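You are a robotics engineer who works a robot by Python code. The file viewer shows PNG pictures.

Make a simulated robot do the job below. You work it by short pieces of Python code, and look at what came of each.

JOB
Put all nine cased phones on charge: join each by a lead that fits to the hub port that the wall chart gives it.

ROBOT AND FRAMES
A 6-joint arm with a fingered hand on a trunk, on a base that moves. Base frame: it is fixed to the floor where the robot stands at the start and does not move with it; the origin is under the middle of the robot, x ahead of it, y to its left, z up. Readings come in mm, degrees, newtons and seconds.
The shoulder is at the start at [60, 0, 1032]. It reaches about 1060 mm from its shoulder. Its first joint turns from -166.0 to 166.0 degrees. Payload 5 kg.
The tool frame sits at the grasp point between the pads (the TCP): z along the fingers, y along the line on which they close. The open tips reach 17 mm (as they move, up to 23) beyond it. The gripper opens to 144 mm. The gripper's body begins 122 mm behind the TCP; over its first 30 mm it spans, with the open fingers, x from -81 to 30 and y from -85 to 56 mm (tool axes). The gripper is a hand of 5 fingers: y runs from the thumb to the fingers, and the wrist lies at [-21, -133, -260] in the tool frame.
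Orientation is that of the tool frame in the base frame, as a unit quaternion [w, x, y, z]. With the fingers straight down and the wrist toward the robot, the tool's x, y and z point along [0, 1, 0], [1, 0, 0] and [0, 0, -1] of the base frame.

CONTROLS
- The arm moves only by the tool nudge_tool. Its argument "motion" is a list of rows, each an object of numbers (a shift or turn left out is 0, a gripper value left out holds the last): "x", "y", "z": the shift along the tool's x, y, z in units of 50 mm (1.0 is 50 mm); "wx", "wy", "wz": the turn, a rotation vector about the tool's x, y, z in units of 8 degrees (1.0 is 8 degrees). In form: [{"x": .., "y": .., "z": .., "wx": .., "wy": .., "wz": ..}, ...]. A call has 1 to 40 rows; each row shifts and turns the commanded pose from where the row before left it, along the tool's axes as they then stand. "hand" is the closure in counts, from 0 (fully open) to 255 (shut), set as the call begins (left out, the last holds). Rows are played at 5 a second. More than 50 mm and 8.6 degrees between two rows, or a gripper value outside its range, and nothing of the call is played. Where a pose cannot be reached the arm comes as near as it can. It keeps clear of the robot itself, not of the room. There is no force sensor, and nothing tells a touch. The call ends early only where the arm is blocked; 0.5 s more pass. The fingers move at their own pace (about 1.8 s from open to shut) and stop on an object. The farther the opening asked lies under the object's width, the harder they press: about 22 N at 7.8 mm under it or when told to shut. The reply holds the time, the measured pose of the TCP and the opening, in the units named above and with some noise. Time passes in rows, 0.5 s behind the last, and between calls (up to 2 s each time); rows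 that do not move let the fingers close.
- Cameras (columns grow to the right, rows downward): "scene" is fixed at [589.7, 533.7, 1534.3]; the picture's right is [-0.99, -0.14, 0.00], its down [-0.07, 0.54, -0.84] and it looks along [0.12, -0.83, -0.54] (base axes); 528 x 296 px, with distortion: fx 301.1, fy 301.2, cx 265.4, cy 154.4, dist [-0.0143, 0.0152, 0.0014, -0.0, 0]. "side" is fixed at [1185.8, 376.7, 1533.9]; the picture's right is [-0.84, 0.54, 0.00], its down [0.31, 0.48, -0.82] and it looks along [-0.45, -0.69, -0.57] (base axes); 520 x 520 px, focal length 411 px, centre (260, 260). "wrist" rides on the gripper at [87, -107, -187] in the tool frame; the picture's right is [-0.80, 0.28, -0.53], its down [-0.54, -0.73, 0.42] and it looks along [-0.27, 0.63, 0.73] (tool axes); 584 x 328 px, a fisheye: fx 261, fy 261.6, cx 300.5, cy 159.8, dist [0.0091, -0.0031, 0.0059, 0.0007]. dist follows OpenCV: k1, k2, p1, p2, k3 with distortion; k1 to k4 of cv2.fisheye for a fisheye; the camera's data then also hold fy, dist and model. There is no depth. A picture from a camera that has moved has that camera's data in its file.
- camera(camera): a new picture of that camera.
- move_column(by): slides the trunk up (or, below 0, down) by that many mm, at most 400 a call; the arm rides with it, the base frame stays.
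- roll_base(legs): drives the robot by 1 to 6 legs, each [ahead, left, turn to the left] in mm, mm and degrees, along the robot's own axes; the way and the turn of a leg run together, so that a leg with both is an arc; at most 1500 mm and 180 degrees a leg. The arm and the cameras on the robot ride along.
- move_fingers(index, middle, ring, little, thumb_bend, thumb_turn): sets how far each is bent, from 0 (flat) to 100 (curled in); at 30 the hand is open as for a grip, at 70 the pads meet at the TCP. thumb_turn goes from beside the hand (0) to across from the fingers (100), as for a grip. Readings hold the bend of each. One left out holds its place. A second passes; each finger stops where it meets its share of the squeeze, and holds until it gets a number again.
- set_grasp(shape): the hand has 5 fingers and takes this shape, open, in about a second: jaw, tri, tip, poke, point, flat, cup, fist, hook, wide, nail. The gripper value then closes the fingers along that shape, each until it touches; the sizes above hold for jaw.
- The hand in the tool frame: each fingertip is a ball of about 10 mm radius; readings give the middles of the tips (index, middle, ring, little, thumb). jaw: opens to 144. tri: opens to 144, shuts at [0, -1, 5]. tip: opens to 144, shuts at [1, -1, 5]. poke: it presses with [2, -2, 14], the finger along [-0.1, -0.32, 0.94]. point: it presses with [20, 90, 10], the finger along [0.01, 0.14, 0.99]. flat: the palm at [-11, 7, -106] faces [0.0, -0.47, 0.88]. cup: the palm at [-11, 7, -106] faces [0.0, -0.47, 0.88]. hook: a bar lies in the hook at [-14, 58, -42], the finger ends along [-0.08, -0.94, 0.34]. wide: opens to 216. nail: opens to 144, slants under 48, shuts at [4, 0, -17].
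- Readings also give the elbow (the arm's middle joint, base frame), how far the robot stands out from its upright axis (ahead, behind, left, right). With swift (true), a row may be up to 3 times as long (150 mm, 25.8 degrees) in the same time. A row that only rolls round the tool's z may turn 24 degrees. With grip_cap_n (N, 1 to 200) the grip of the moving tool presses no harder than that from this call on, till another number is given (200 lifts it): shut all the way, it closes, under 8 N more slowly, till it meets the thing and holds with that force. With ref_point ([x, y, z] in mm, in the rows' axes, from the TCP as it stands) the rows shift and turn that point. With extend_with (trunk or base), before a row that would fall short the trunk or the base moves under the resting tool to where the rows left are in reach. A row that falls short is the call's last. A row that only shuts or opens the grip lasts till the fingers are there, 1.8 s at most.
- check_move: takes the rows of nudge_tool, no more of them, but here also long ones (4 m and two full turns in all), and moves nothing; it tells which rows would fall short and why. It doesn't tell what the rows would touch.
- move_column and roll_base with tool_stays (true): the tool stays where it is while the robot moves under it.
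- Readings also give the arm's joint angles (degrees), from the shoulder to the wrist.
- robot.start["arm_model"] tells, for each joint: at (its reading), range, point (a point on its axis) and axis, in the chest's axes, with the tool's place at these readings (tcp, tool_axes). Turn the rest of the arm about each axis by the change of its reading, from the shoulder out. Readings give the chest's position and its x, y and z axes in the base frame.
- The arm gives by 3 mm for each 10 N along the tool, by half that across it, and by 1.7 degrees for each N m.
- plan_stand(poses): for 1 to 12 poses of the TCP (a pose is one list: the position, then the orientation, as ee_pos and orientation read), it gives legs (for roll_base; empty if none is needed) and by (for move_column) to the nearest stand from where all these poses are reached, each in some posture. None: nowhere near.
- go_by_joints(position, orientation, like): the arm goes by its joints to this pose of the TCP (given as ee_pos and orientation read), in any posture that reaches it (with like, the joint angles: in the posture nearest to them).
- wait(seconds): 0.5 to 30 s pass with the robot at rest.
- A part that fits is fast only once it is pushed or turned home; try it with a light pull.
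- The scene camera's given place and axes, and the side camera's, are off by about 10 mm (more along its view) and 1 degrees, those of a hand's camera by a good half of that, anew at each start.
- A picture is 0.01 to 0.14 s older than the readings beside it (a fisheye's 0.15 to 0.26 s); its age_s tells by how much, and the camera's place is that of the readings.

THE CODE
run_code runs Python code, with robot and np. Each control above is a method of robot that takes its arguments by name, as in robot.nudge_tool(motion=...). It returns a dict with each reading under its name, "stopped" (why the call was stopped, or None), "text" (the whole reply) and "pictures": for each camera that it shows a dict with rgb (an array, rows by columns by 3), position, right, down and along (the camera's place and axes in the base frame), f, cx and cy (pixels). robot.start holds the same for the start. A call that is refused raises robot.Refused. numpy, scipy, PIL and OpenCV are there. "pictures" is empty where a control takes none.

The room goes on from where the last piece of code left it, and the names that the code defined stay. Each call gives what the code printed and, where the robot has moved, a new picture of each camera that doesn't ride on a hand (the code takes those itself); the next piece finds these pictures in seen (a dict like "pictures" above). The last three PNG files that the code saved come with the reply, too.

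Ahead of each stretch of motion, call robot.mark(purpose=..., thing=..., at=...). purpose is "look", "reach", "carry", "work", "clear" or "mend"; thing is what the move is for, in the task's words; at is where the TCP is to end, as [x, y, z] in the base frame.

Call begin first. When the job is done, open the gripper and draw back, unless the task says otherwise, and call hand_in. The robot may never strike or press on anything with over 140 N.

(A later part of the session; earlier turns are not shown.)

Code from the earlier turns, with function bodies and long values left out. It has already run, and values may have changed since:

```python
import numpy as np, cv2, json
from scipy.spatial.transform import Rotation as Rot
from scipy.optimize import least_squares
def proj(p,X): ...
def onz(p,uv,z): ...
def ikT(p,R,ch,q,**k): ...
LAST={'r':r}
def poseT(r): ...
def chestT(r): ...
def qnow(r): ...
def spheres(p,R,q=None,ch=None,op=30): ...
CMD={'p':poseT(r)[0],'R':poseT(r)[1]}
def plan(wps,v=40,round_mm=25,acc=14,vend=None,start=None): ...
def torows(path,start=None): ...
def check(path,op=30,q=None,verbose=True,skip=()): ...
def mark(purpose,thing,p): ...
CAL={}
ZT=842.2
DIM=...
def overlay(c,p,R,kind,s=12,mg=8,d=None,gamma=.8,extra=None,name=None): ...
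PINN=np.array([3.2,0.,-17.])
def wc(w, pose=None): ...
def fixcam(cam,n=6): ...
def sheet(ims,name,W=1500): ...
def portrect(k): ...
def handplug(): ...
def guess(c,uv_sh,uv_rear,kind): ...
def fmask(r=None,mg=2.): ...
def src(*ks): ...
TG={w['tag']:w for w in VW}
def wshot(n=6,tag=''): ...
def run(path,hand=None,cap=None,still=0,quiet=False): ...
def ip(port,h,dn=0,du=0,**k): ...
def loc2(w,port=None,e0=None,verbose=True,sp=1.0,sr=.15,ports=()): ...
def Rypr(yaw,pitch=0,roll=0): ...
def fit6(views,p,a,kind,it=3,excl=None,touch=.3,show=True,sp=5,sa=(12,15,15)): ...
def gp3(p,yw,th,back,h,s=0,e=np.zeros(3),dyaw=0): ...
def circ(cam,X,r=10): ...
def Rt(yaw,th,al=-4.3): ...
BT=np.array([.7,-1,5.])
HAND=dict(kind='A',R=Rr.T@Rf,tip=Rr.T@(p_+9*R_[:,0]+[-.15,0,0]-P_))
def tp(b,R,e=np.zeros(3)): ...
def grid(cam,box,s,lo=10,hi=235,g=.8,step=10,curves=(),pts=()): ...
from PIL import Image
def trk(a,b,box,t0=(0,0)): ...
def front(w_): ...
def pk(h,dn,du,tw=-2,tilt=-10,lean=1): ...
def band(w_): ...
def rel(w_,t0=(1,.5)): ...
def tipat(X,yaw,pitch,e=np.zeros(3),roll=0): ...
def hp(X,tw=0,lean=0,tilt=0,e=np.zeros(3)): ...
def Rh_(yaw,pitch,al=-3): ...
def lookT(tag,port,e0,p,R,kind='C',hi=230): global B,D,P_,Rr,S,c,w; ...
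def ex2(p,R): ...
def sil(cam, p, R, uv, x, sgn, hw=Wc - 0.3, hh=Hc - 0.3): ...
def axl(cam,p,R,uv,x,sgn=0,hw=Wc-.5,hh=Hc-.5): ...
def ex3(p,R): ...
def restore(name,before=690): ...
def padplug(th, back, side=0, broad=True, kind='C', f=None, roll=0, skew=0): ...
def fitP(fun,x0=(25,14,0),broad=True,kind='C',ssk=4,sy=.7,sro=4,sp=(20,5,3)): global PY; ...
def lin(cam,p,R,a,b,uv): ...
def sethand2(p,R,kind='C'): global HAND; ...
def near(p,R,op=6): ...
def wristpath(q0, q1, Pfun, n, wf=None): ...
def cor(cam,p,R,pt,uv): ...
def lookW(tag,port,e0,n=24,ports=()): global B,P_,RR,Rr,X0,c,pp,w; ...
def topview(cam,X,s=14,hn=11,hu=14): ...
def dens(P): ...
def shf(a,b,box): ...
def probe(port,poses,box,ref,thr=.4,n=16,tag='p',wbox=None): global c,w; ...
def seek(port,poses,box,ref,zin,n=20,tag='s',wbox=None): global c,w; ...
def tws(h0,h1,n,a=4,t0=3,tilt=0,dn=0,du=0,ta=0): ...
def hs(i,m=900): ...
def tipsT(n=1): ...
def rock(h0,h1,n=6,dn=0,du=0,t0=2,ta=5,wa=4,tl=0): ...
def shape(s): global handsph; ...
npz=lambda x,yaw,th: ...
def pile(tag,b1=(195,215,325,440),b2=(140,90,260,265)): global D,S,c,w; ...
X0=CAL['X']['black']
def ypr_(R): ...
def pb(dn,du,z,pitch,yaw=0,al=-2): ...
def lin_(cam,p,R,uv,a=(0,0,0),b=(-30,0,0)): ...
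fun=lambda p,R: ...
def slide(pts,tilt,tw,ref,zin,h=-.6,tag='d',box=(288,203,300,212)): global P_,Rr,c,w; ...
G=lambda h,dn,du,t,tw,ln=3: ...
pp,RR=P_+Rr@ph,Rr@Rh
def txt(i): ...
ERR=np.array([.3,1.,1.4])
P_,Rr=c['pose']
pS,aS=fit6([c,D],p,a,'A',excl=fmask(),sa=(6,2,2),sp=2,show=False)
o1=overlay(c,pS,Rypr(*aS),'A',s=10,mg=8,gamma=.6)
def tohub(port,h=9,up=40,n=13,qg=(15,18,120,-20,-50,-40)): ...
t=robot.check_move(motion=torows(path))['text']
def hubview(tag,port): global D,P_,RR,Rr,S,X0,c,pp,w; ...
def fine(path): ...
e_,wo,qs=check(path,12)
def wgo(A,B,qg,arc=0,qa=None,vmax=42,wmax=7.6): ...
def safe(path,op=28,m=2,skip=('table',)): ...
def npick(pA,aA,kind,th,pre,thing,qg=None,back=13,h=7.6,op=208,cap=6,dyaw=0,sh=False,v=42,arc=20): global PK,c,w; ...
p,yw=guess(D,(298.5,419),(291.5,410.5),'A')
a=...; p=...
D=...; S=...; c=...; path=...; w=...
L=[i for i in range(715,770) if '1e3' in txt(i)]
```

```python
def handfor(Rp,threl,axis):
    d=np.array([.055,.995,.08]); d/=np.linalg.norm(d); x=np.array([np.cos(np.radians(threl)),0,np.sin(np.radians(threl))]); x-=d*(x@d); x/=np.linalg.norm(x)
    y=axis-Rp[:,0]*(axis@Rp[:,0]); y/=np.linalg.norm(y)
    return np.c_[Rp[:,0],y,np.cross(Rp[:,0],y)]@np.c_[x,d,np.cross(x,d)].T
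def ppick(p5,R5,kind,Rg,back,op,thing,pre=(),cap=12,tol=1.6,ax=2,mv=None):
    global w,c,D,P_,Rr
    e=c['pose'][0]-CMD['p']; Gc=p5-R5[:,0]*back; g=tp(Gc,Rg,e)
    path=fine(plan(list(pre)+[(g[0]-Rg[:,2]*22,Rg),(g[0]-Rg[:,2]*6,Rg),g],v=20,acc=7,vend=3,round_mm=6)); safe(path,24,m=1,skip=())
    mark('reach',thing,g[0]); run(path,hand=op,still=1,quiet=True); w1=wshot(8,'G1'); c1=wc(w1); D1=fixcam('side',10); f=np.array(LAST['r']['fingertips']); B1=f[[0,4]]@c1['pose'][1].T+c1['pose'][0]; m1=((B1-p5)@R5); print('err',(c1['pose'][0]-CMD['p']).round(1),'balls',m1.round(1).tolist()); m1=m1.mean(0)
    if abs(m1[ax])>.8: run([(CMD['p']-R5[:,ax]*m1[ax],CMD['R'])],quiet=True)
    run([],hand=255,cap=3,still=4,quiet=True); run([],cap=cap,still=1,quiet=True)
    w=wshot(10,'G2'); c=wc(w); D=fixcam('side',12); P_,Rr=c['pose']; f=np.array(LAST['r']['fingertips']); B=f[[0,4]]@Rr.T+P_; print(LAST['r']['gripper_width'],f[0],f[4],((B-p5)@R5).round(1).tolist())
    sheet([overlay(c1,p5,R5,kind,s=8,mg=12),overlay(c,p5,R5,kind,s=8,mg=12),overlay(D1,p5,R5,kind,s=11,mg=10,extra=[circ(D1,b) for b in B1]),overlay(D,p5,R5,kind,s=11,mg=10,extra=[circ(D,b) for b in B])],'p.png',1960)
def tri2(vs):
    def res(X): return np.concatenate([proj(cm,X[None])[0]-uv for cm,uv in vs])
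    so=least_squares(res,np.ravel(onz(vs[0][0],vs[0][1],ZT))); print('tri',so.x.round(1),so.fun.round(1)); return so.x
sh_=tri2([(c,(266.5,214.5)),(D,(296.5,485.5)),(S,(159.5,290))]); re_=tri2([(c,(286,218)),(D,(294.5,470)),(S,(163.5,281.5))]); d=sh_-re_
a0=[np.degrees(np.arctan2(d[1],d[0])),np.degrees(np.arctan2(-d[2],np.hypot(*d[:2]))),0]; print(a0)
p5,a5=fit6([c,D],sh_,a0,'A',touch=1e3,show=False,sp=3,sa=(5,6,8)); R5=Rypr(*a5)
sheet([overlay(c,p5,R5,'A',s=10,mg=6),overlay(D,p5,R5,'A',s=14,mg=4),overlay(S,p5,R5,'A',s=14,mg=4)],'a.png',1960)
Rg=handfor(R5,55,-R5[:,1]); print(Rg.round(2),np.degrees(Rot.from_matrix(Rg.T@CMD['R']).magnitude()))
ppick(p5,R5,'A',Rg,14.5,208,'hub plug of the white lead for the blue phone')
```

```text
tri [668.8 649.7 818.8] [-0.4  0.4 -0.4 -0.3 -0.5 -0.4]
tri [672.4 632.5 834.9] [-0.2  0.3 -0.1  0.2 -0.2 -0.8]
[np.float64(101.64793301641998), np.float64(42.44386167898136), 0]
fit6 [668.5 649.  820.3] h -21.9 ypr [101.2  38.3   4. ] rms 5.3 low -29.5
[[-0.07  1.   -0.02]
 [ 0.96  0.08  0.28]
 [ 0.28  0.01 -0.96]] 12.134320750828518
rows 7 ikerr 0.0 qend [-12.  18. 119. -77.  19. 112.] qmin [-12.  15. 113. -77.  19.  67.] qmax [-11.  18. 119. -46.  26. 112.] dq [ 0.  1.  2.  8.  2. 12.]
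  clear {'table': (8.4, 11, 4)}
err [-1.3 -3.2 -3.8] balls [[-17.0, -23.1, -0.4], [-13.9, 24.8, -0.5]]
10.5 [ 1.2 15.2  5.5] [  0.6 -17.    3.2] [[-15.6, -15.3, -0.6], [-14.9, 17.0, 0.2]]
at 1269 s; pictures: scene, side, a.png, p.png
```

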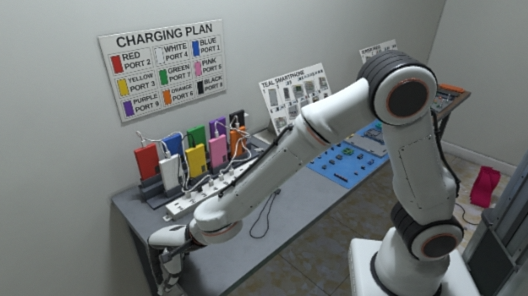

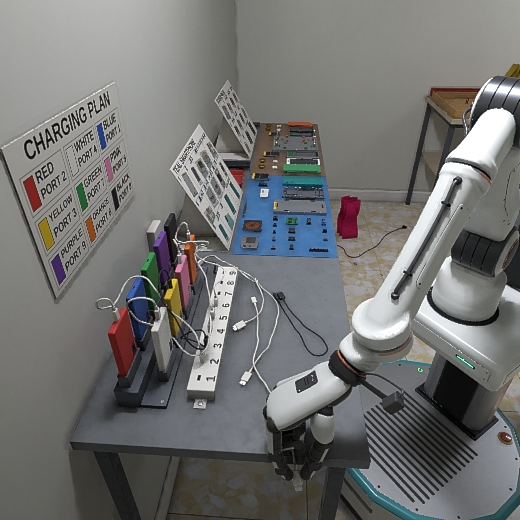

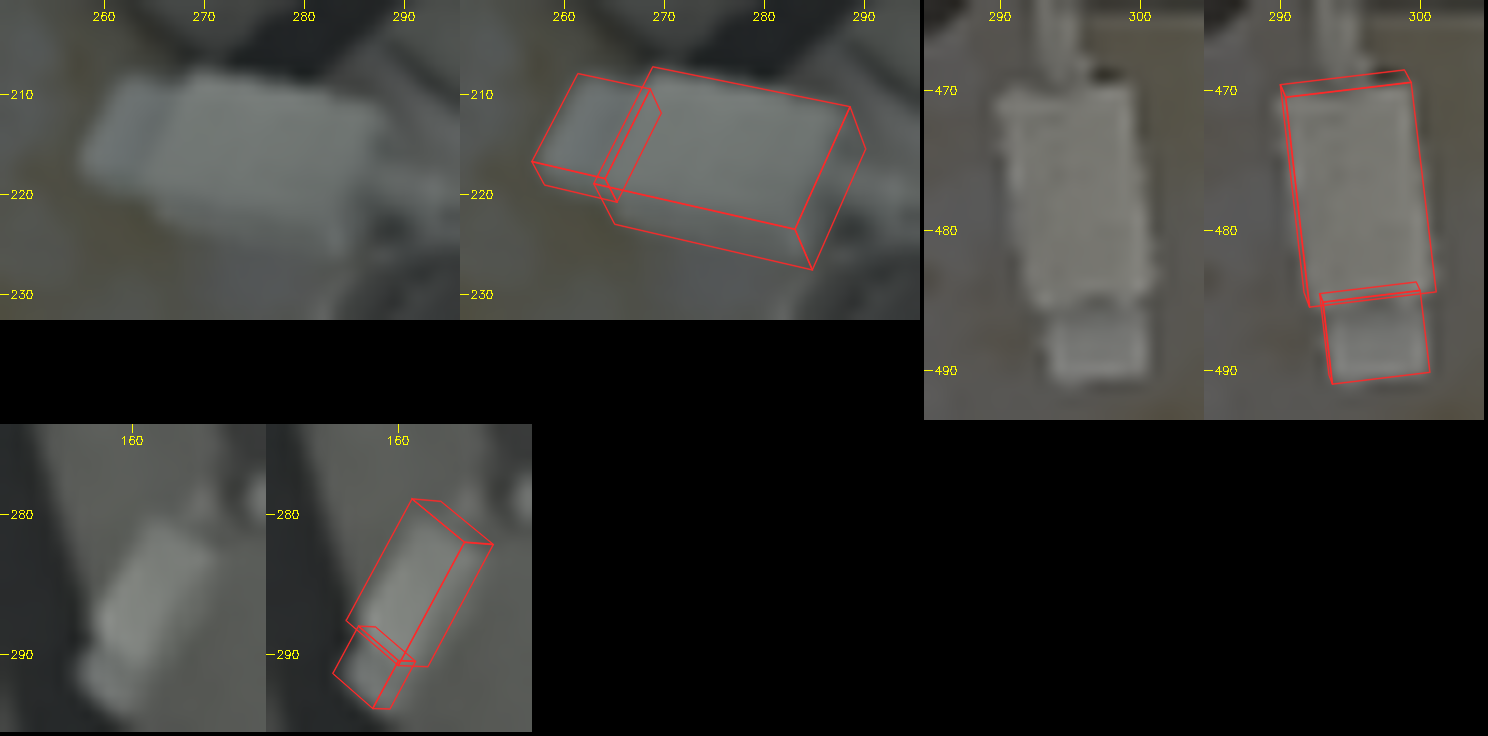

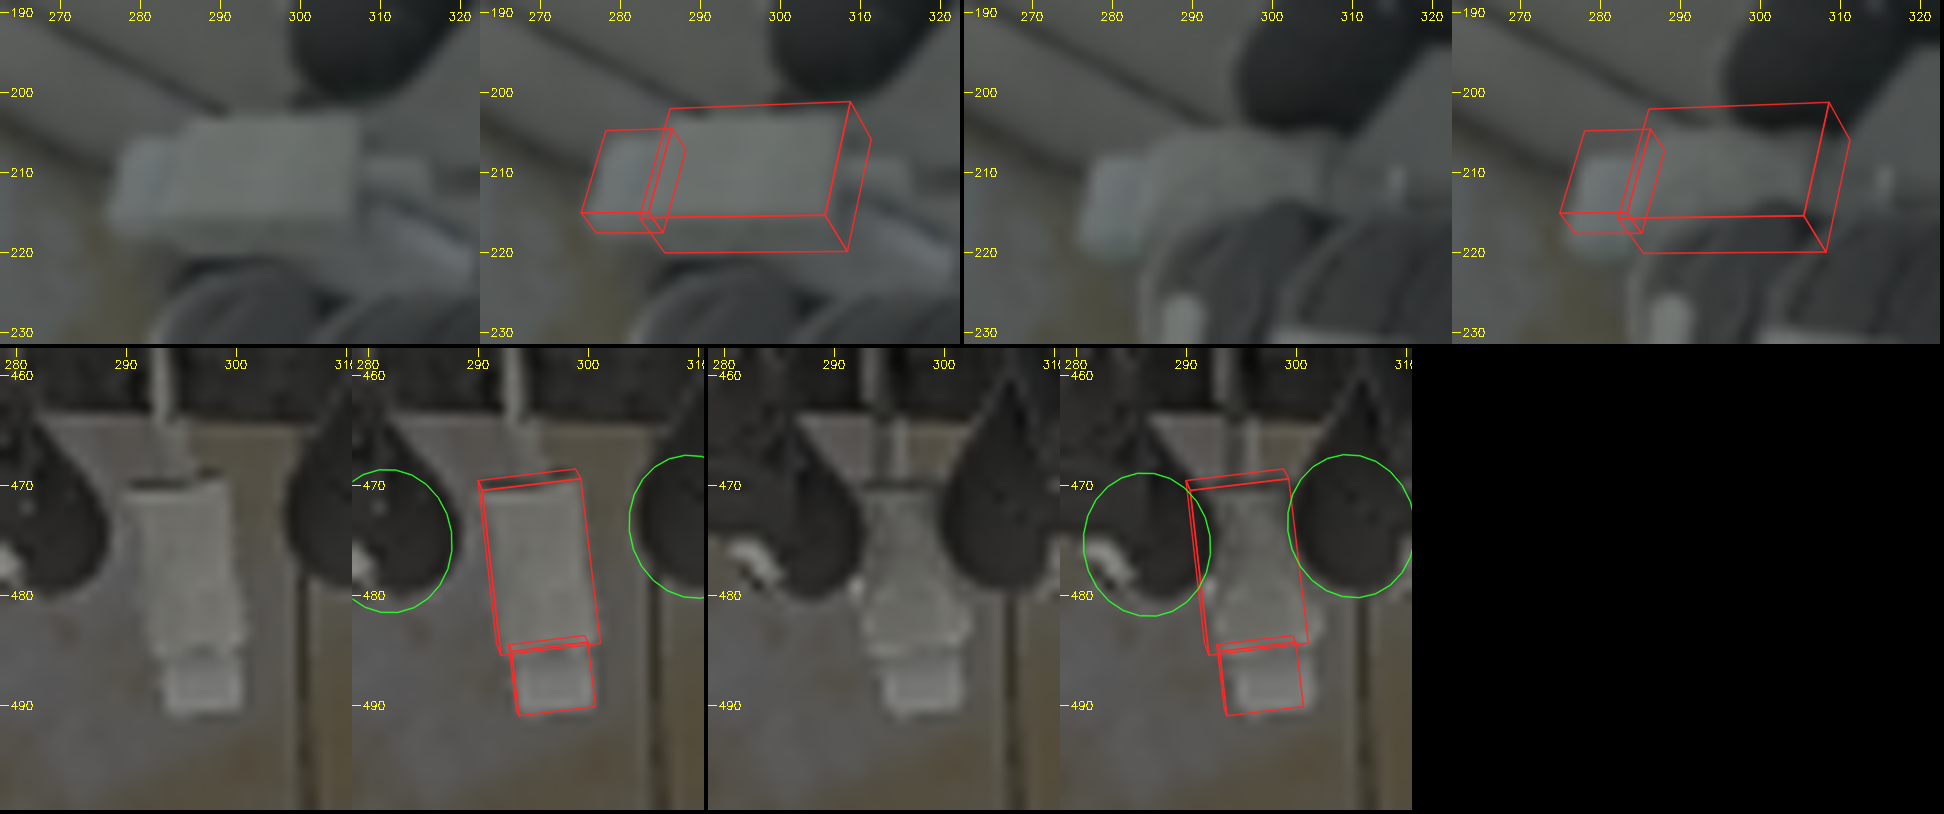

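```python
f=np.array(LAST['r']['fingertips']); B=f[[0,4]]@Rr.T+P_
pS,aS=fit6([c,D],B.mean(0)+R5[:,0]*15.3+R5[:,2]*.2,a5+[-1.5,0,0],'A',excl=fmask(),touch=1e3,show=False,sp=1,sa=(2,2,2)); RS=Rypr(*aS)
sethand2(pS,RS,'A'); print(HAND['tip'].round(1),HAND['R'].round(2),((B-pS)@RS).round(1).tolist()); o1=overlay(c,pS,RS,'A',s=8,mg=6); o2=overlay(D,pS,RS,'A',s=12,mg=6); sheet([o1,o2],'b.png')
ERR=np.array([-.3,0,0.]); port='h1'
def tohub(port,qg,h=6,up=(0,0,60),arc=10,hb=48,dnb=-40,**k):
    A=(CMD['p']+up,CMD['R']); B=ip(port,hb,dn=dnb,**k); p1=plan([A],v=20,acc=8,vend=10)
    return fine(p1+wgo(A,B,qg,arc)+plan([ip(port,26,dn=-8,**k),ip(port,h,**k)],start=B,v=18,acc=8,vend=4,round_mm=15))
path=tohub('h1',(12,15,120,-20,-25,-30)); qs=safe(path,12,m=3); check([ip('h1',-9)],12)
def sphclear(g,port,e=None):
    f=np.array(LAST['r']['fingertips']); W=spheres(g[0]+(ERR if e is None else e),g[1],qnow(LAST['r']),chestT(LAST['r']),LAST['r']['gripper_width']+2); d=W[:,:3]-CAL['X'][port]
    d1=np.linalg.norm(np.maximum(0,np.abs(d-[0,0,11.6])-[3.9,7.8,11.6]),axis=1)-W[:,3]; d2=np.hypot(np.hypot(d[:,0],d[:,1]),np.maximum(0,d[:,2]-45))-2.5-W[:,3]
    return d1.min().round(1),int(d1.argmin()),d2.min().round(1),int(d2.argmin())
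print([sphclear(ip('h1',h),'h2') for h in (6,0,-9)])
mark('carry','hub plug of the blue phone\'s lead to port 1',path[-1][0]); run(path,still=1,quiet=True); hubview('YA2','h1')
```

```text
fit6 [666.8 648.  818.4] h -23.8 ypr [101.1  45.    4.8] rms 11.9 low -32.1
[12.7 -3.9 26.2] [[ 0.47 -0.03  0.88]
 [-0.08 -1.    0.01]
 [ 0.88 -0.07 -0.48]] [[-16.1, -17.2, -0.1], [-15.9, 15.1, 0.2]]
rows 29 ikerr 0.0 qend [  23.   23.  103. -101.  -41.   55.] qmin [ -12.    7.  103. -105.  -42.   55.] qmax [ 23.  23. 122. -56.  23. 109.] dq [3. 2. 2. 6. 5. 7.]
  clear {'table': (12.1, 11, 0), 'hub': (17.8, 11, 28), 'front': (37.8, 43, 28), 'rack': (47.1, 11, 28), 'plate': (47.6, 11, 28)}
rows 1 ikerr 0.0 qend [ 23.  24. 103. -99. -41.  52.] qmin [ 23.  24. 103. -99. -41.  52.] qmax [ 23.  24. 103. -99. -41.  52.] dq 
  clear {'table': (32.8, 11, 0), 'hub': (2.8, 11, 0), 'front': (37.8, 43, 0), 'rack': (45.9, 11, 0), 'plate': (35.5, 11, 0)}
[(np.float64(11.3), 11, np.float64(6.9), 14), (np.float64(7.8), 12, np.float64(6.0), 14), (np.float64(4.3), 12, np.float64(6.0), 14)]
loc-cmd [ 0.29 -1.89 -3.11] [-0.27  0.04  0.29] read-cmd [-0.98 -1.73 -2.44] sd [0.52 0.24 0.33] {'redR1': -0.0, 'redT': 0.1, 'blueL1': -0.0, 'whiteR0': -0.0, 'whiteR1': -0.0, 'whiteT': -0.2, 'h2bN': -0.1, 'h3bF': -1.2, 'hub420': 0.1} {}
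10.5 [1.2, 15.2, 5.5] [0.4, -15.9, 4.0]
model tip [ 0.6 -2.   2.9]
at 1276 s; pictures: scene, side, b.png, a.png
```

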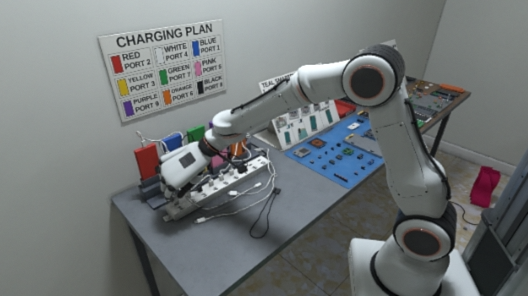

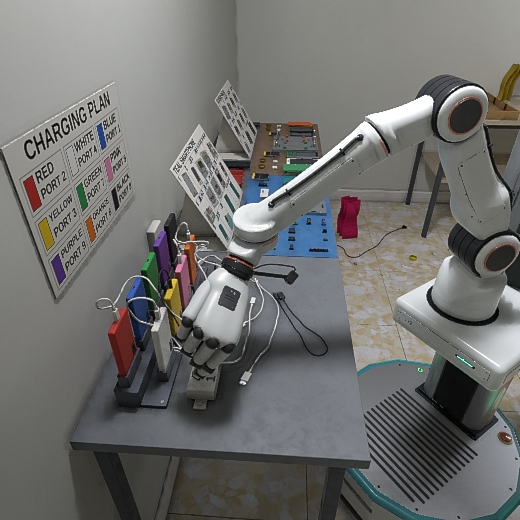

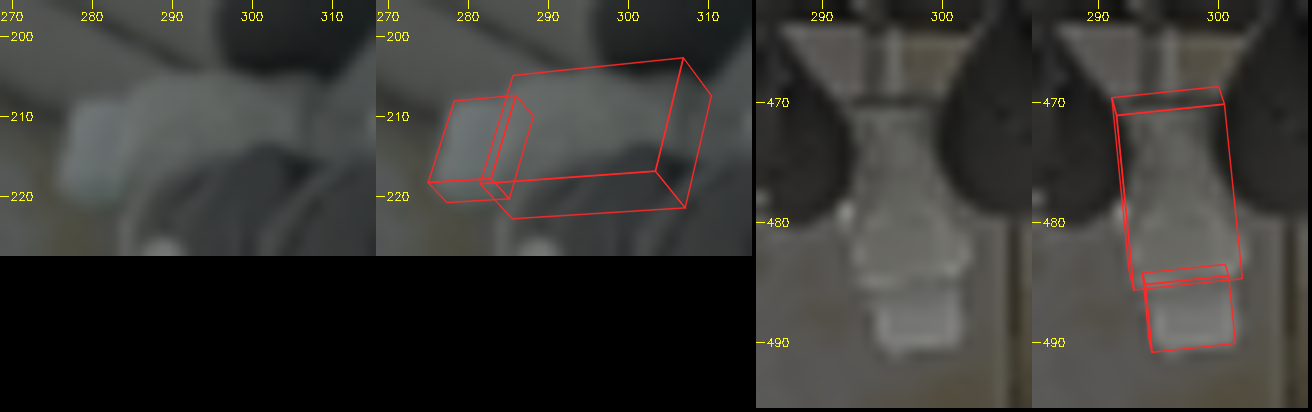

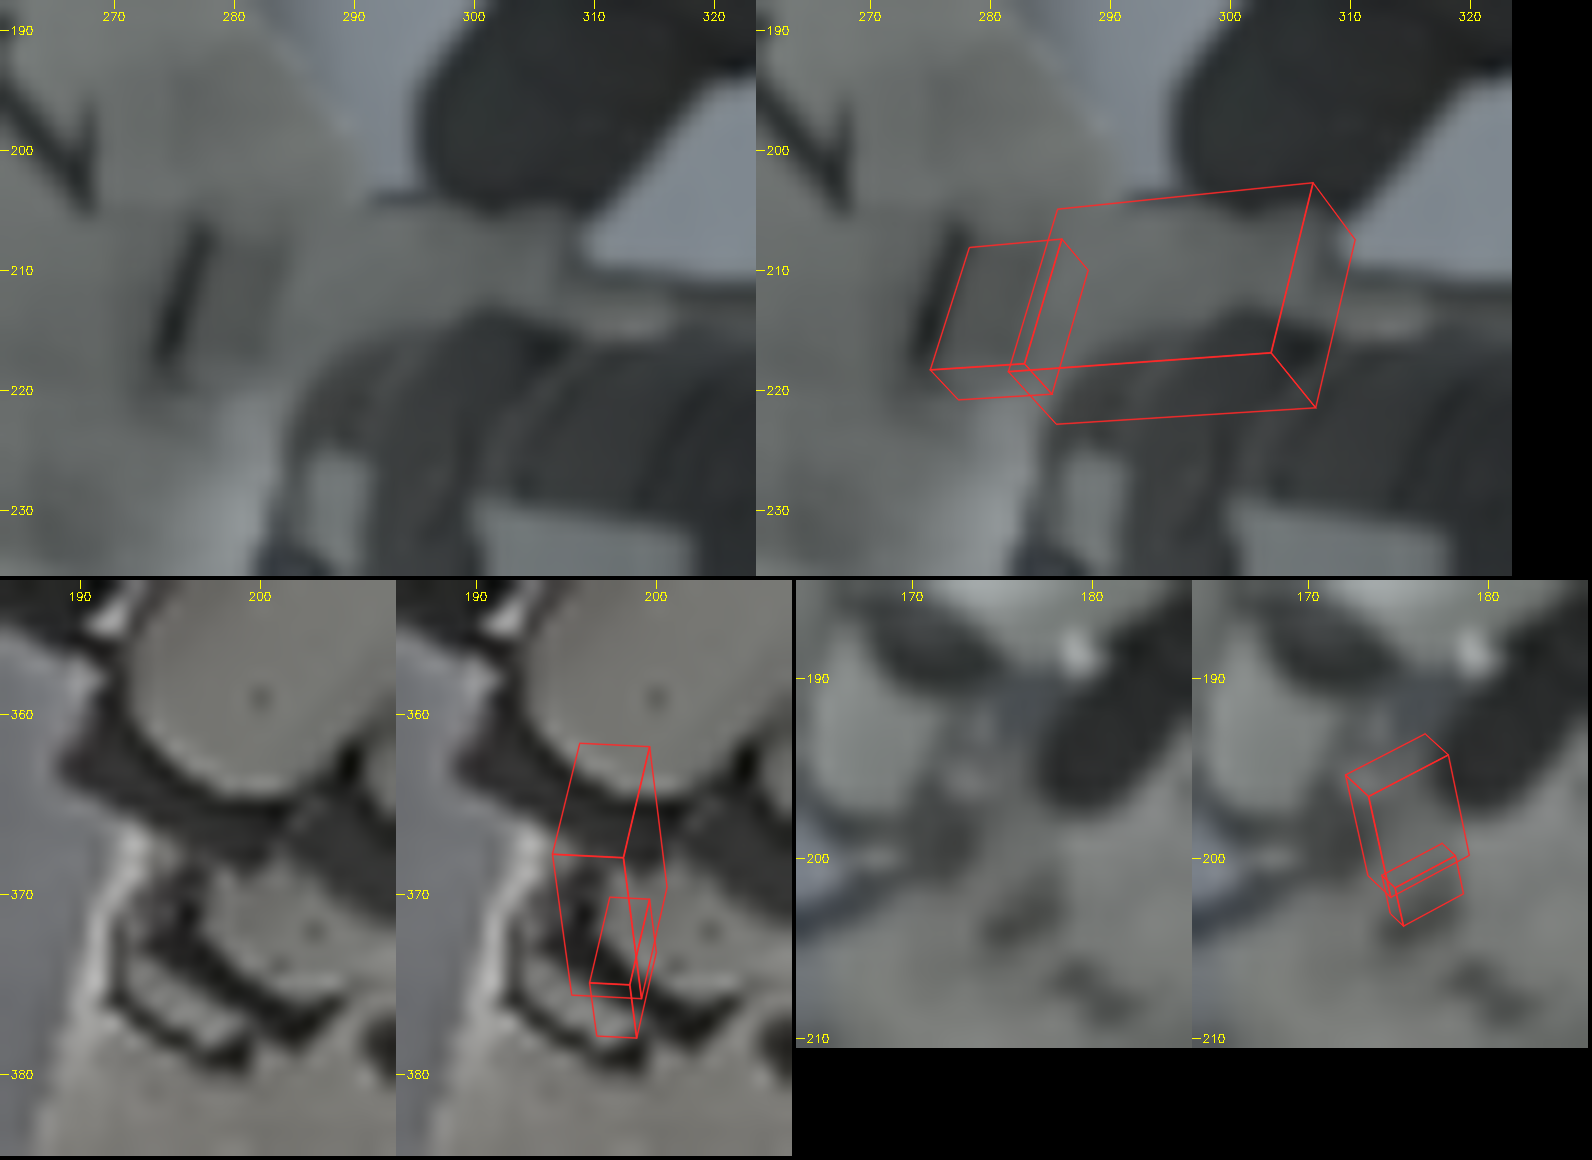

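```python
ERR=np.array([.3,-1.9,-3.1]); port='h1'; G=lambda h,dn,du,t,tw,ln=0:ip(port,h,dn=dn,du=du,tilt=t,tw=tw,lean=ln)
def tipim(c,box=(266,196,302,228),s=13,ov=True,lab=''):
    P_,Rr=c['pose']; k=HAND['kind']; d=DIM[k]; T=P_+Rr@HAND['tip']; R=Rr@HAND['R']; q=lambda x:[T+R@[x,i*d['w']/2,j*d['h']/2] for i,j in((1,1),(1,-1),(-1,-1),(-1,1),(1,1))]
    g=c['rgb'][box[1]:box[3],box[0]:box[2]]; lo,hi=np.percentile(g,1),np.percentile(g,97)+8
    im=grid(c,box,s,lo=lo,hi=hi,g=1.0,curves=[portrect(port),q(0)] if ov else []); cv2.putText(im,lab,(30,im.shape[0]-8),0,.5,(0,255,255),1); return im
def steps(poses,ref,box=(278,206,292,218),n=10,tag='t',stop=None,ibox=(266,196,302,228),cap=None):
    global w,c,P_,Rr,X0
    X0=CAL['X'][port]; ims=[]; out=[]
    for i,g in enumerate(poses):
        run(g if isinstance(g,list) else [g],quiet=True,cap=cap); w=wshot(n,'%s%d'%(tag,i)); c=loc2(w,port,e0=ERR+[0,0,.6],verbose=False); P_,Rr=c['pose']; o=P_+Rr@HAND['tip']-X0; s=shf(TG[ref],w,box); rd=poseT(LAST['r'])[0]-CMD['p']; f=LAST['r']['fingertips']
        print(i,'tip',o.round(1),'derr',(c['err']-ERR).round(1),'px',s.round(1),'read',rd.round(1),'w',LAST['r']['gripper_width'],f[0],f[4]); ims+=[tipim(c,ibox,ov=False,lab='%s%d'%(tag,i)),tipim(c,ibox)]; out.append((o,c['err']-ERR,s))
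        if stop and stop(o,c['err']-ERR,s): break
    sheet(ims[-12:],'a.png',1900); return out
mark('work','hub plug of the blue phone\'s lead into port 1',G(-9,0,0,0,0)[0])
out=steps([[G(2,0,0,0,0),G(1,0,0,0,0)],[G(0,0,0,0,1.5),G(-1,0,0,0,0)],[G(-2,0,0,0,-2),G(-3,0,0,0,0)]],'YA2',stop=lambda o,d,s:d[2]>1.3 or np.hypot(*s)>1.2)
```

```text
0 tip [-0.4 -0.8  1.9] derr [-0.4 -0.6  0.9] px [-0.2  0.4] read [ 0.  -1.9 -2.8] w 10.5 [1.2, 15.2, 5.5] [0.4, -15.9, 4.0]
Traceback (most recent call last):
  File "code797", line 15, in <module>
    out=steps([[G(2,0,0,0,0),G(1,0,0,0,0)],[G(0,0,0,0,1.5),G(-1,0,0,0,0)],[G(-2,0,0,0,-2),G(-3,0,0,0,0)]],'YA2',stop=lambda o,d,s:d[2]>1.3 or np.hypot(*s)>1.2)
  File "code797", line 11, in steps
    print(i,'tip',o.round(1),'derr',(c['err']-ERR).round(1),'px',s.round(1),'read',rd.round(1),'w',LAST['r']['gripper_width'],f[0],f[4]); ims+=[tipim(c,ibox,ov=False,lab='%s%d'%(tag,i)),tipim(c,ibox)]; out.append((o,c['err']-ERR,s))
                                                                                                                                                ~~~~~^^^^^^^^^^^^^^^^^^^^^^^^^^^^^^^^^^^^
  File "code797", line 4, in tipim
    g=c['rgb'][box[1]:box[3],box[0]:box[2]]; lo,hi=np.percentile(g,1),np.percentile(g,97)+8
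      ~^^^^^^^
KeyError: 'rgb'
at 1277 s; pictures: scene, side
```

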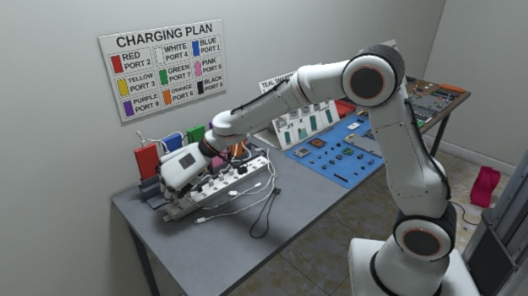

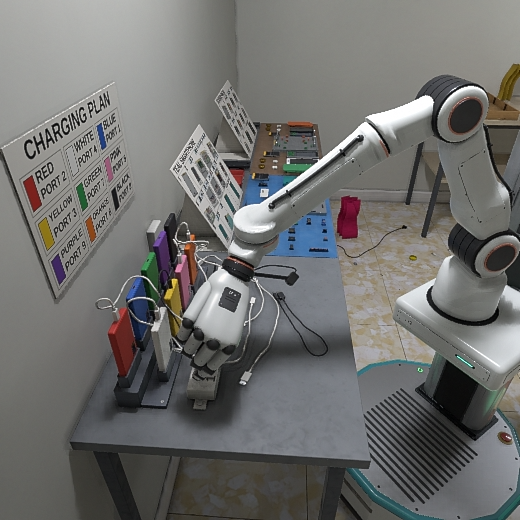

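```python
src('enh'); IK=[k for k,v in c.items() if isinstance(v,np.ndarray) and v.ndim==3][0]; print(IK)
def tipim(c,box=(266,196,302,228),s=13,ov=True,lab=''):
    P_,Rr=c['pose']; k=HAND['kind']; d=DIM[k]; T=P_+Rr@HAND['tip']; R=Rr@HAND['R']; q=lambda x:[T+R@[x,i*d['w']/2,j*d['h']/2] for i,j in((1,1),(1,-1),(-1,-1),(-1,1),(1,1))]
    g=c[IK][box[1]:box[3],box[0]:box[2]]; lo,hi=np.percentile(g,1),np.percentile(g,97)+8
    im=grid(c,box,s,lo=lo,hi=hi,g=1.0,curves=[portrect(port),q(0)] if ov else []); cv2.putText(im,lab,(30,im.shape[0]-8),0,.5,(0,255,255),1); return im
sheet([tipim(c,ov=False),tipim(c)],'b.png')
out=steps([[G(.2,.2,.5,0,1.5),G(-.8,.2,.5,0,0)],[G(-2,.2,.5,0,-2),G(-3,.2,.5,0,0)]],'YA2',stop=lambda o,d,s:d[2]>1.8 or np.hypot(*s)>1.2)
```

```text
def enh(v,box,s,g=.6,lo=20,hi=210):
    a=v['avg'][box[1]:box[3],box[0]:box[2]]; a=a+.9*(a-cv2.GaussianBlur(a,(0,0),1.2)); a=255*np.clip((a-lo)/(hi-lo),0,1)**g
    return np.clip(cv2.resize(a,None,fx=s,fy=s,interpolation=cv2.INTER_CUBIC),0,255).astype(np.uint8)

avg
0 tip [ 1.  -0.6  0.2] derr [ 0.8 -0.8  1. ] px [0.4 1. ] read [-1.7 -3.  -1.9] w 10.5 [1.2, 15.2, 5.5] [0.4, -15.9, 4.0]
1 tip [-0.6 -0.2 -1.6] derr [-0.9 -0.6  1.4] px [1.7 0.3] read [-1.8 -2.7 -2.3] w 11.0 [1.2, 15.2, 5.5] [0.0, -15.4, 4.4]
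at 1278 s; pictures: scene, side, b.png, a.png
```

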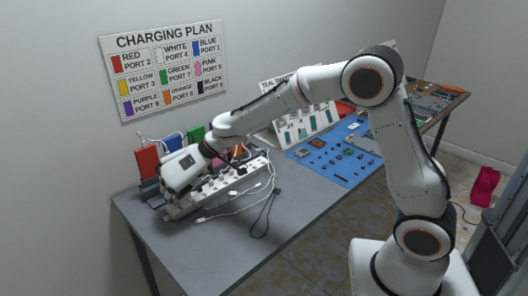

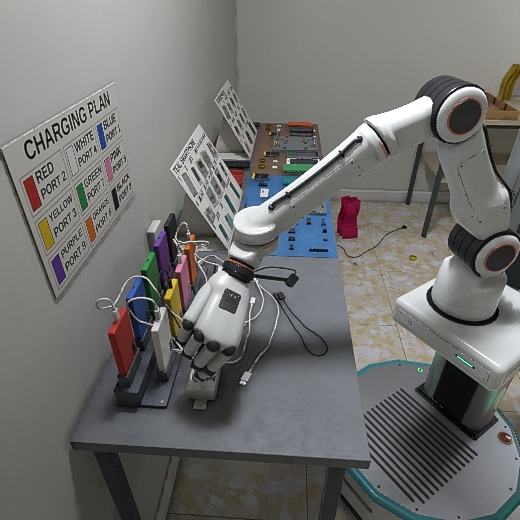

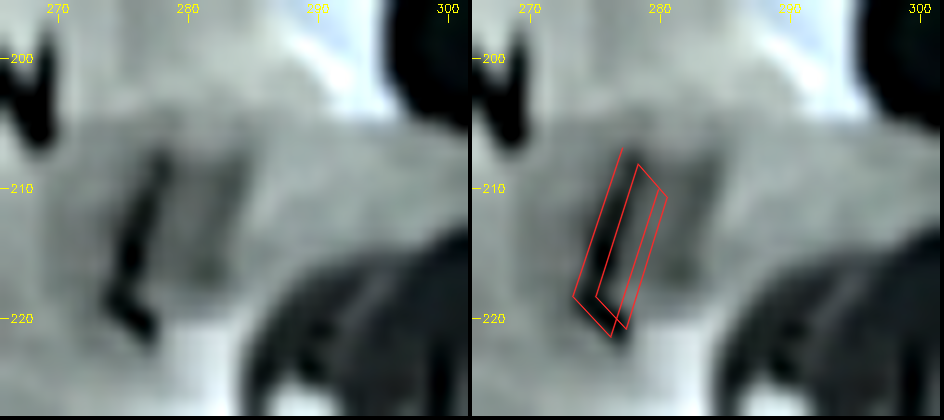

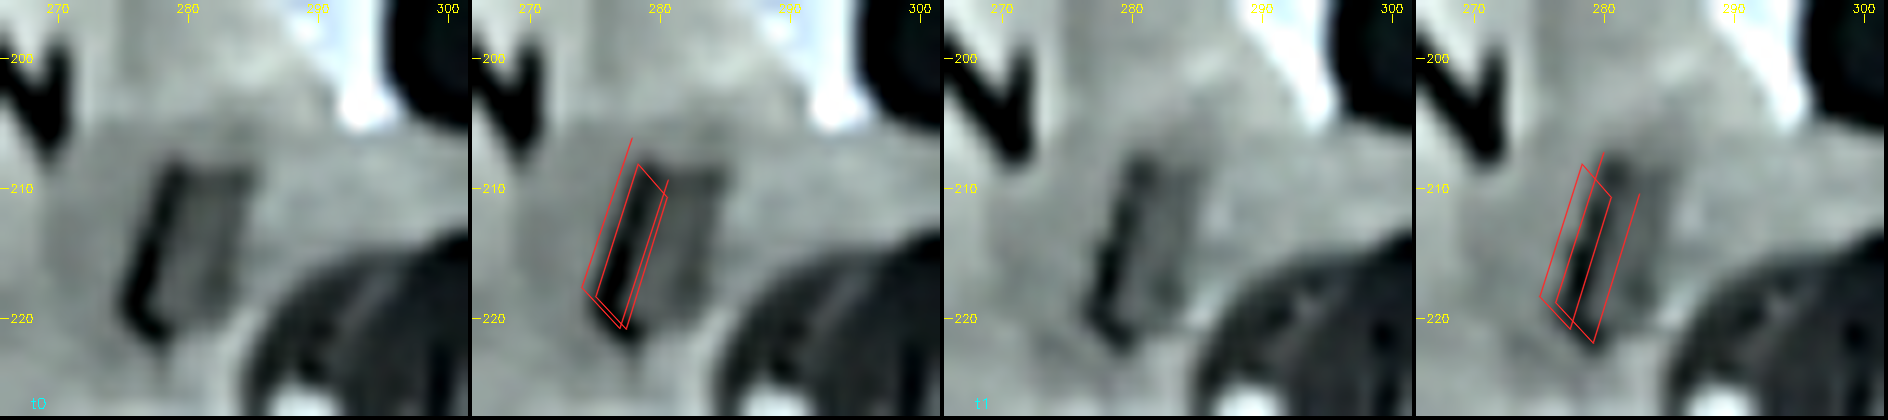

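```python
ERR=np.array([0,-2.4,-2.5])
out=steps([[G(-.5,0,0,0,0),G(.8,-.6,-.3,0,0),G(.8,-1.5,-.6,0,0)],[G(.2,-2.2,-.8,0,1),G(-.8,-2.2,-.8,0,0)]],'YA2',tag='u')
```

```text
0 tip [-0.6 -0.3  0.8] derr [ 0.8  0.4 -0. ] px [0.1 1.3] read [-2.  -1.2 -2.8] w 10.7 [1.2, 15.2, 5.5] [0.8, -16.1, 3.8]
1 tip [-1.4 -1.3  0.4] derr [ 0.9 -0.4  1.2] px [1.  1.2] read [-1.1 -2.2 -3.8] w 10.8 [1.2, 15.2, 5.5] [0.8, -16.1, 3.8]
at 1280 s; pictures: scene, side, a.png
```

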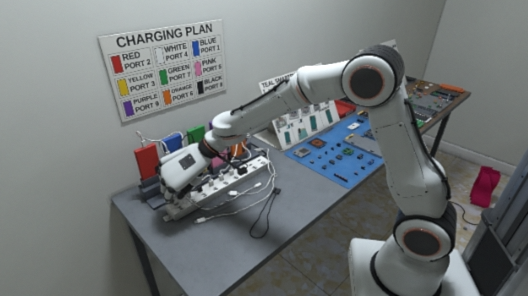

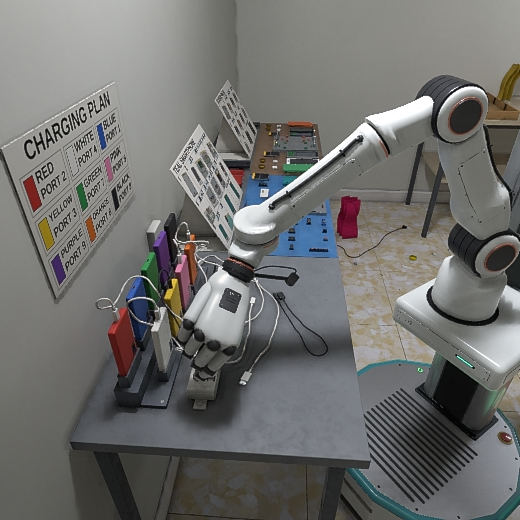

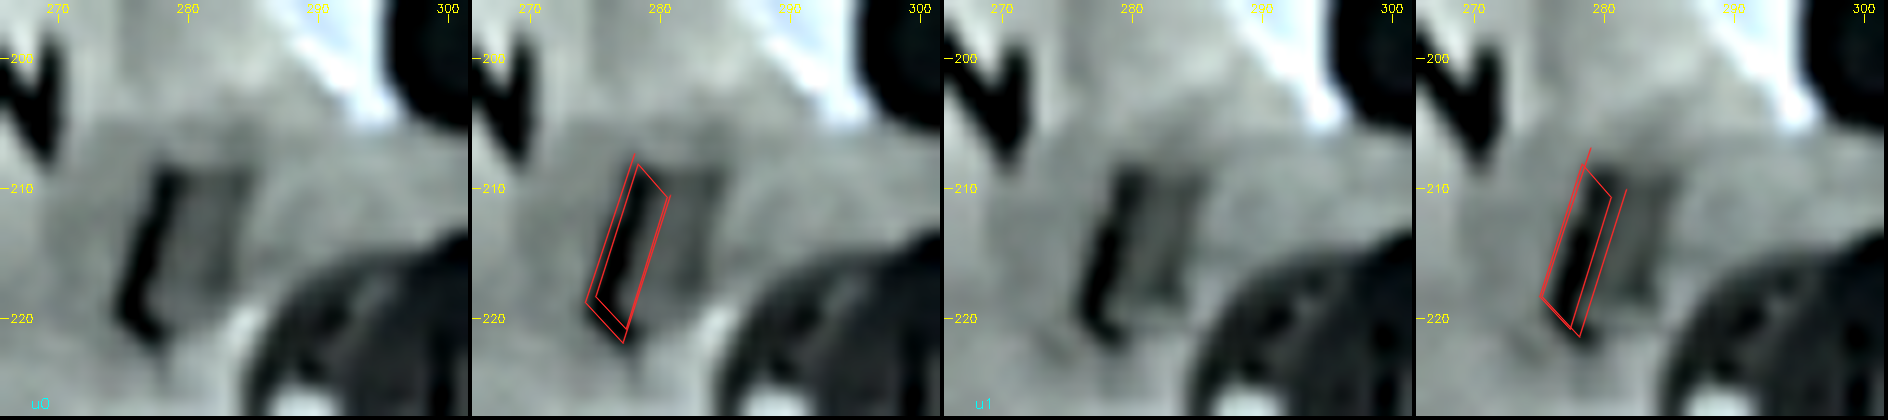

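```python
out=steps([[G(2,-1.8,-.8,0,0),G(3.6,-2,-1,0,0),G(3.4,-3.4,-1.7,0,0)],[G(2.2,-3.6,-1.8,0,0),G(1.4,-3.6,-1.8,0,0)]],'YA2',tag='v')
```

```text
0 tip [-2.4 -0.7  2.7] derr [ 1.1  1.3 -0.7] px [-0.2  0.6] read [-0.7 -2.1 -2.3] w 11.1 [1.2, 15.2, 5.5] [0.8, -16.1, 3.8]
1 tip [-3.4 -1.5  1.6] derr [0.2 0.6 0.2] px [0.3 0.3] read [-1.6 -2.1 -2.7] w 10.7 [1.2, 15.2, 5.5] [0.8, -16.1, 3.8]
at 1281 s; pictures: scene, side, a.png
```

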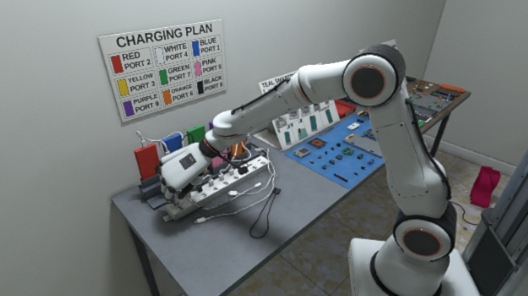

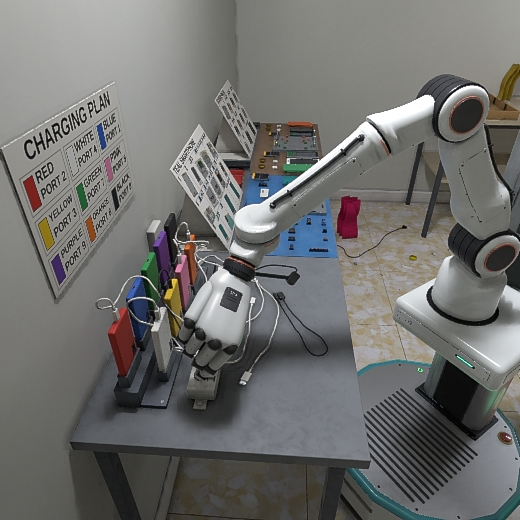

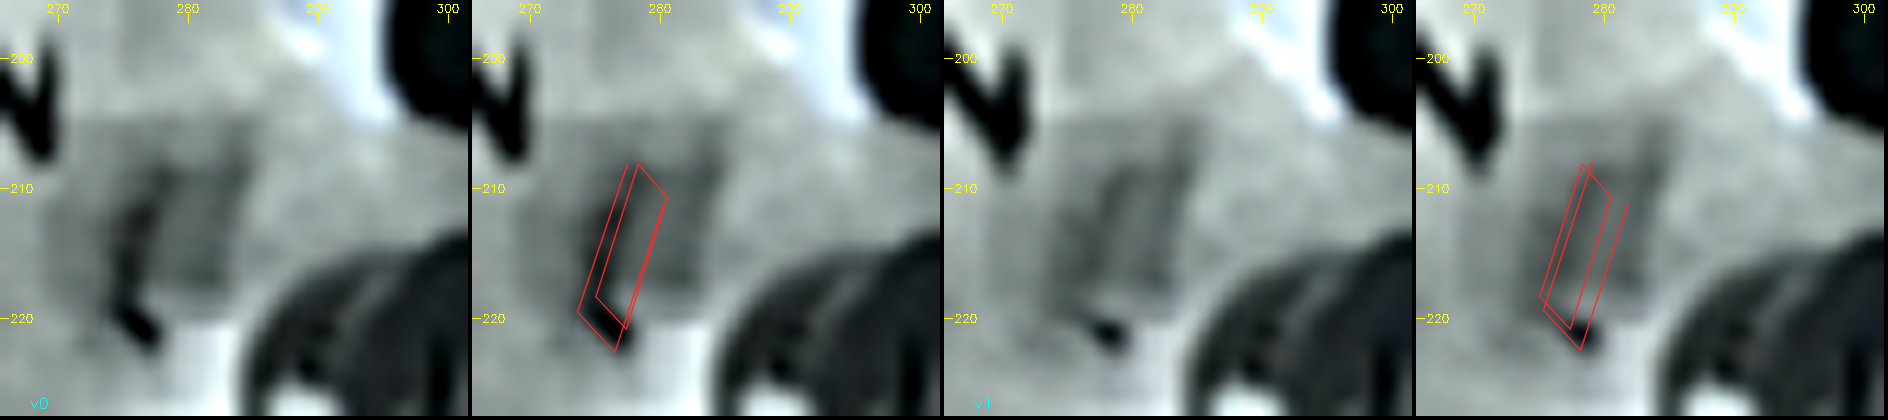

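```python
out=steps([[G(1.2,-3.2,-2.3,0,0),G(.4,-3.1,-2.3,0,0)],[G(-.4,-3,-2.3,0,2),G(-1.2,-3,-2.3,0,0)],[G(-2,-3,-2.3,0,-2),G(-2.8,-3,-2.3,0,0)]],'YA2',tag='w',stop=lambda o,d,s:np.hypot(*s)>1.3)
```

```text
0 tip [-3.2 -2.2  0.7] derr [-0.1  0.4  0.3] px [0.5 0.4] read [-2.  -1.7 -1.9] w 10.7 [1.2, 15.2, 5.5] [0.8, -16.1, 3.8]
1 tip [-2.7 -2.3 -0. ] derr [0.2 0.1 1.2] px [1.1 0. ] read [-2.7 -1.7 -0.4] w 10.7 [1.2, 15.2, 5.5] [0.8, -16.1, 3.8]
2 tip [-3.  -2.6  0.4] derr [-0.1 -0.2  3.2] px [1.  0.2] read [-2.6 -1.9  1. ] w 10.7 [1.2, 15.2, 5.5] [0.8, -16.1, 3.8]
at 1283 s; pictures: scene, side, a.png
```

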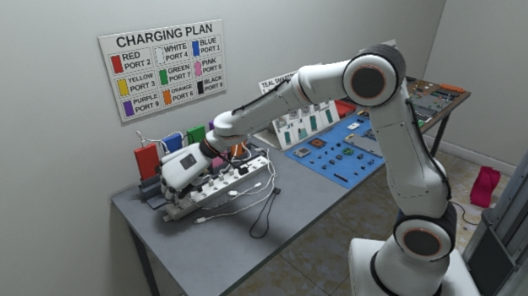

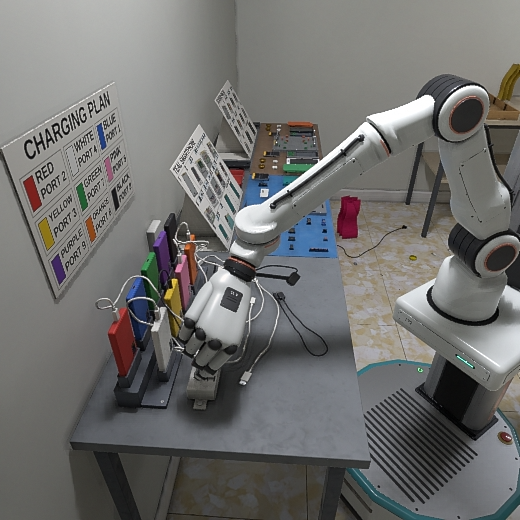

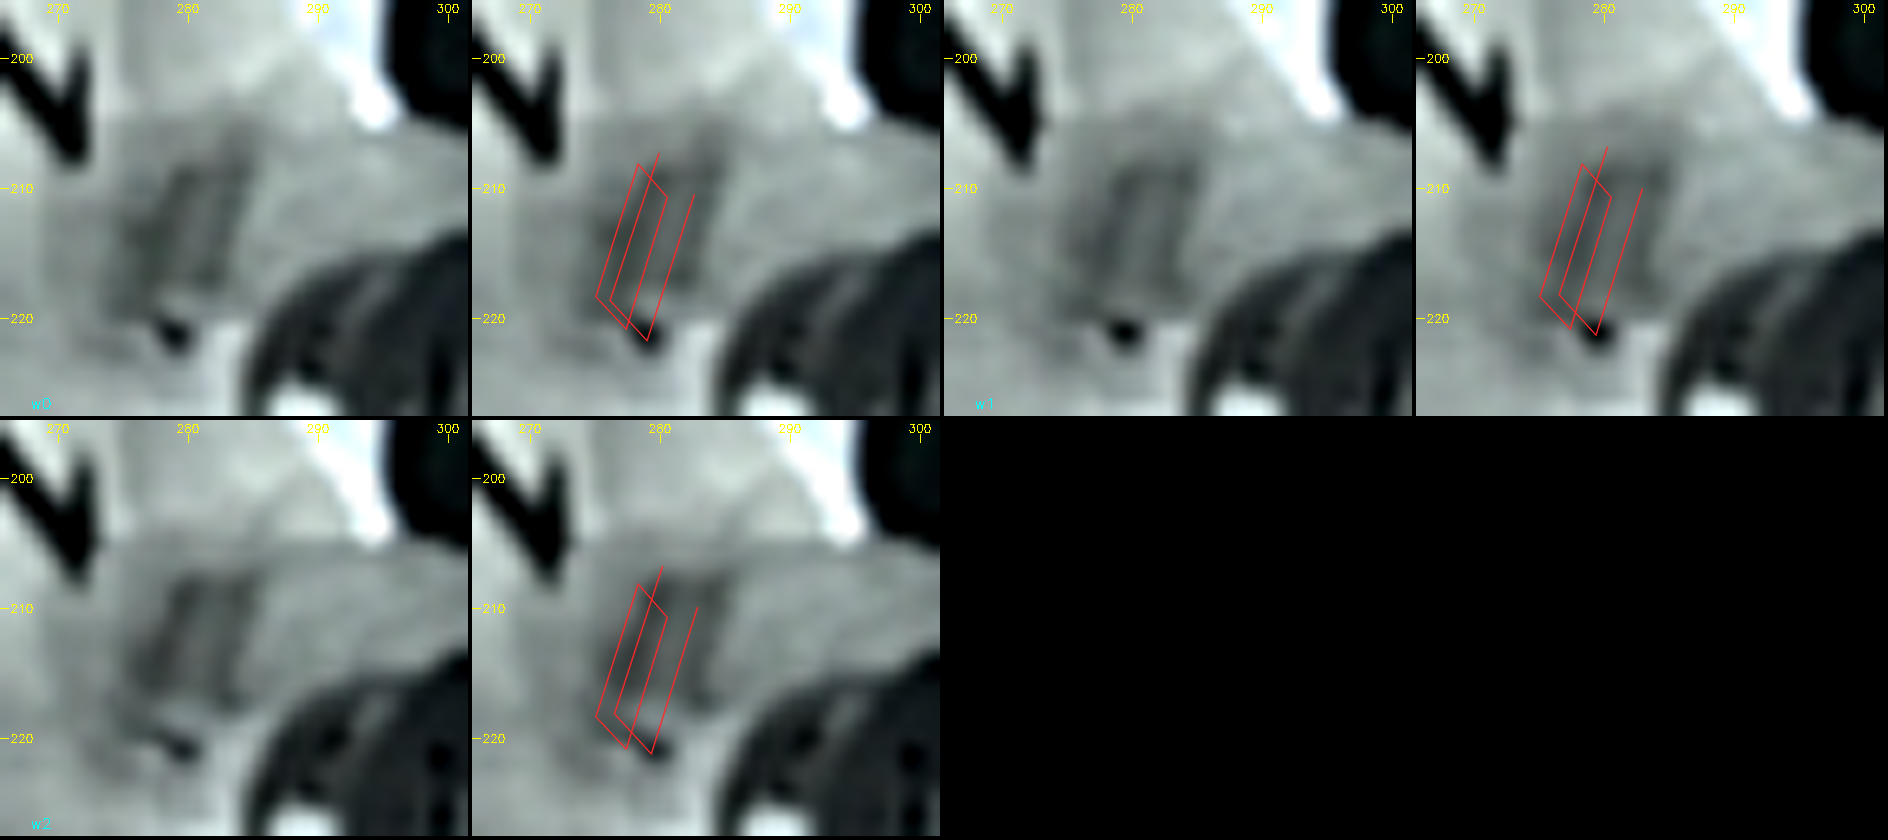

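```python
out=steps([[G(0,-3,-2.3,0,0),G(2.8,-2.8,-2.3,0,0),G(2.8,-1.7,-2.1,0,0),G(1.5,-1.7,-2.1,0,0)],[G(.8,-1.8,-2.1,0,2),G(0,-1.8,-2.1,0,0)],[G(-.8,-1.8,-2.1,0,-2),G(-1.6,-1.8,-2.1,0,0)]],'YA2',tag='x',stop=lambda o,d,s:np.hypot(*s)>1.5)
```

```text
0 tip [-1.5 -1.5  2.2] derr [0.3 0.8 0.7] px [-0.1  0.3] read [-2.5 -1.4 -2.5] w 10.7 [1.2, 15.2, 5.5] [0.8, -16.1, 3.8]
1 tip [-1.7 -1.1  0.6] derr [0.1 1.1 0.6] px [0.8 0. ] read [-0.8 -1.7 -1.9] w 10.7 [1.2, 15.2, 5.5] [0.8, -16.1, 3.8]
2 tip [-2.2 -2.2  0.3] derr [-0.3 -0.1  1.9] px [ 1.2 -0.7] read [-1.3 -1.7 -0.5] w 10.7 [1.2, 15.2, 5.5] [0.8, -16.1, 3.8]
at 1286 s; pictures: scene, side, a.png
```

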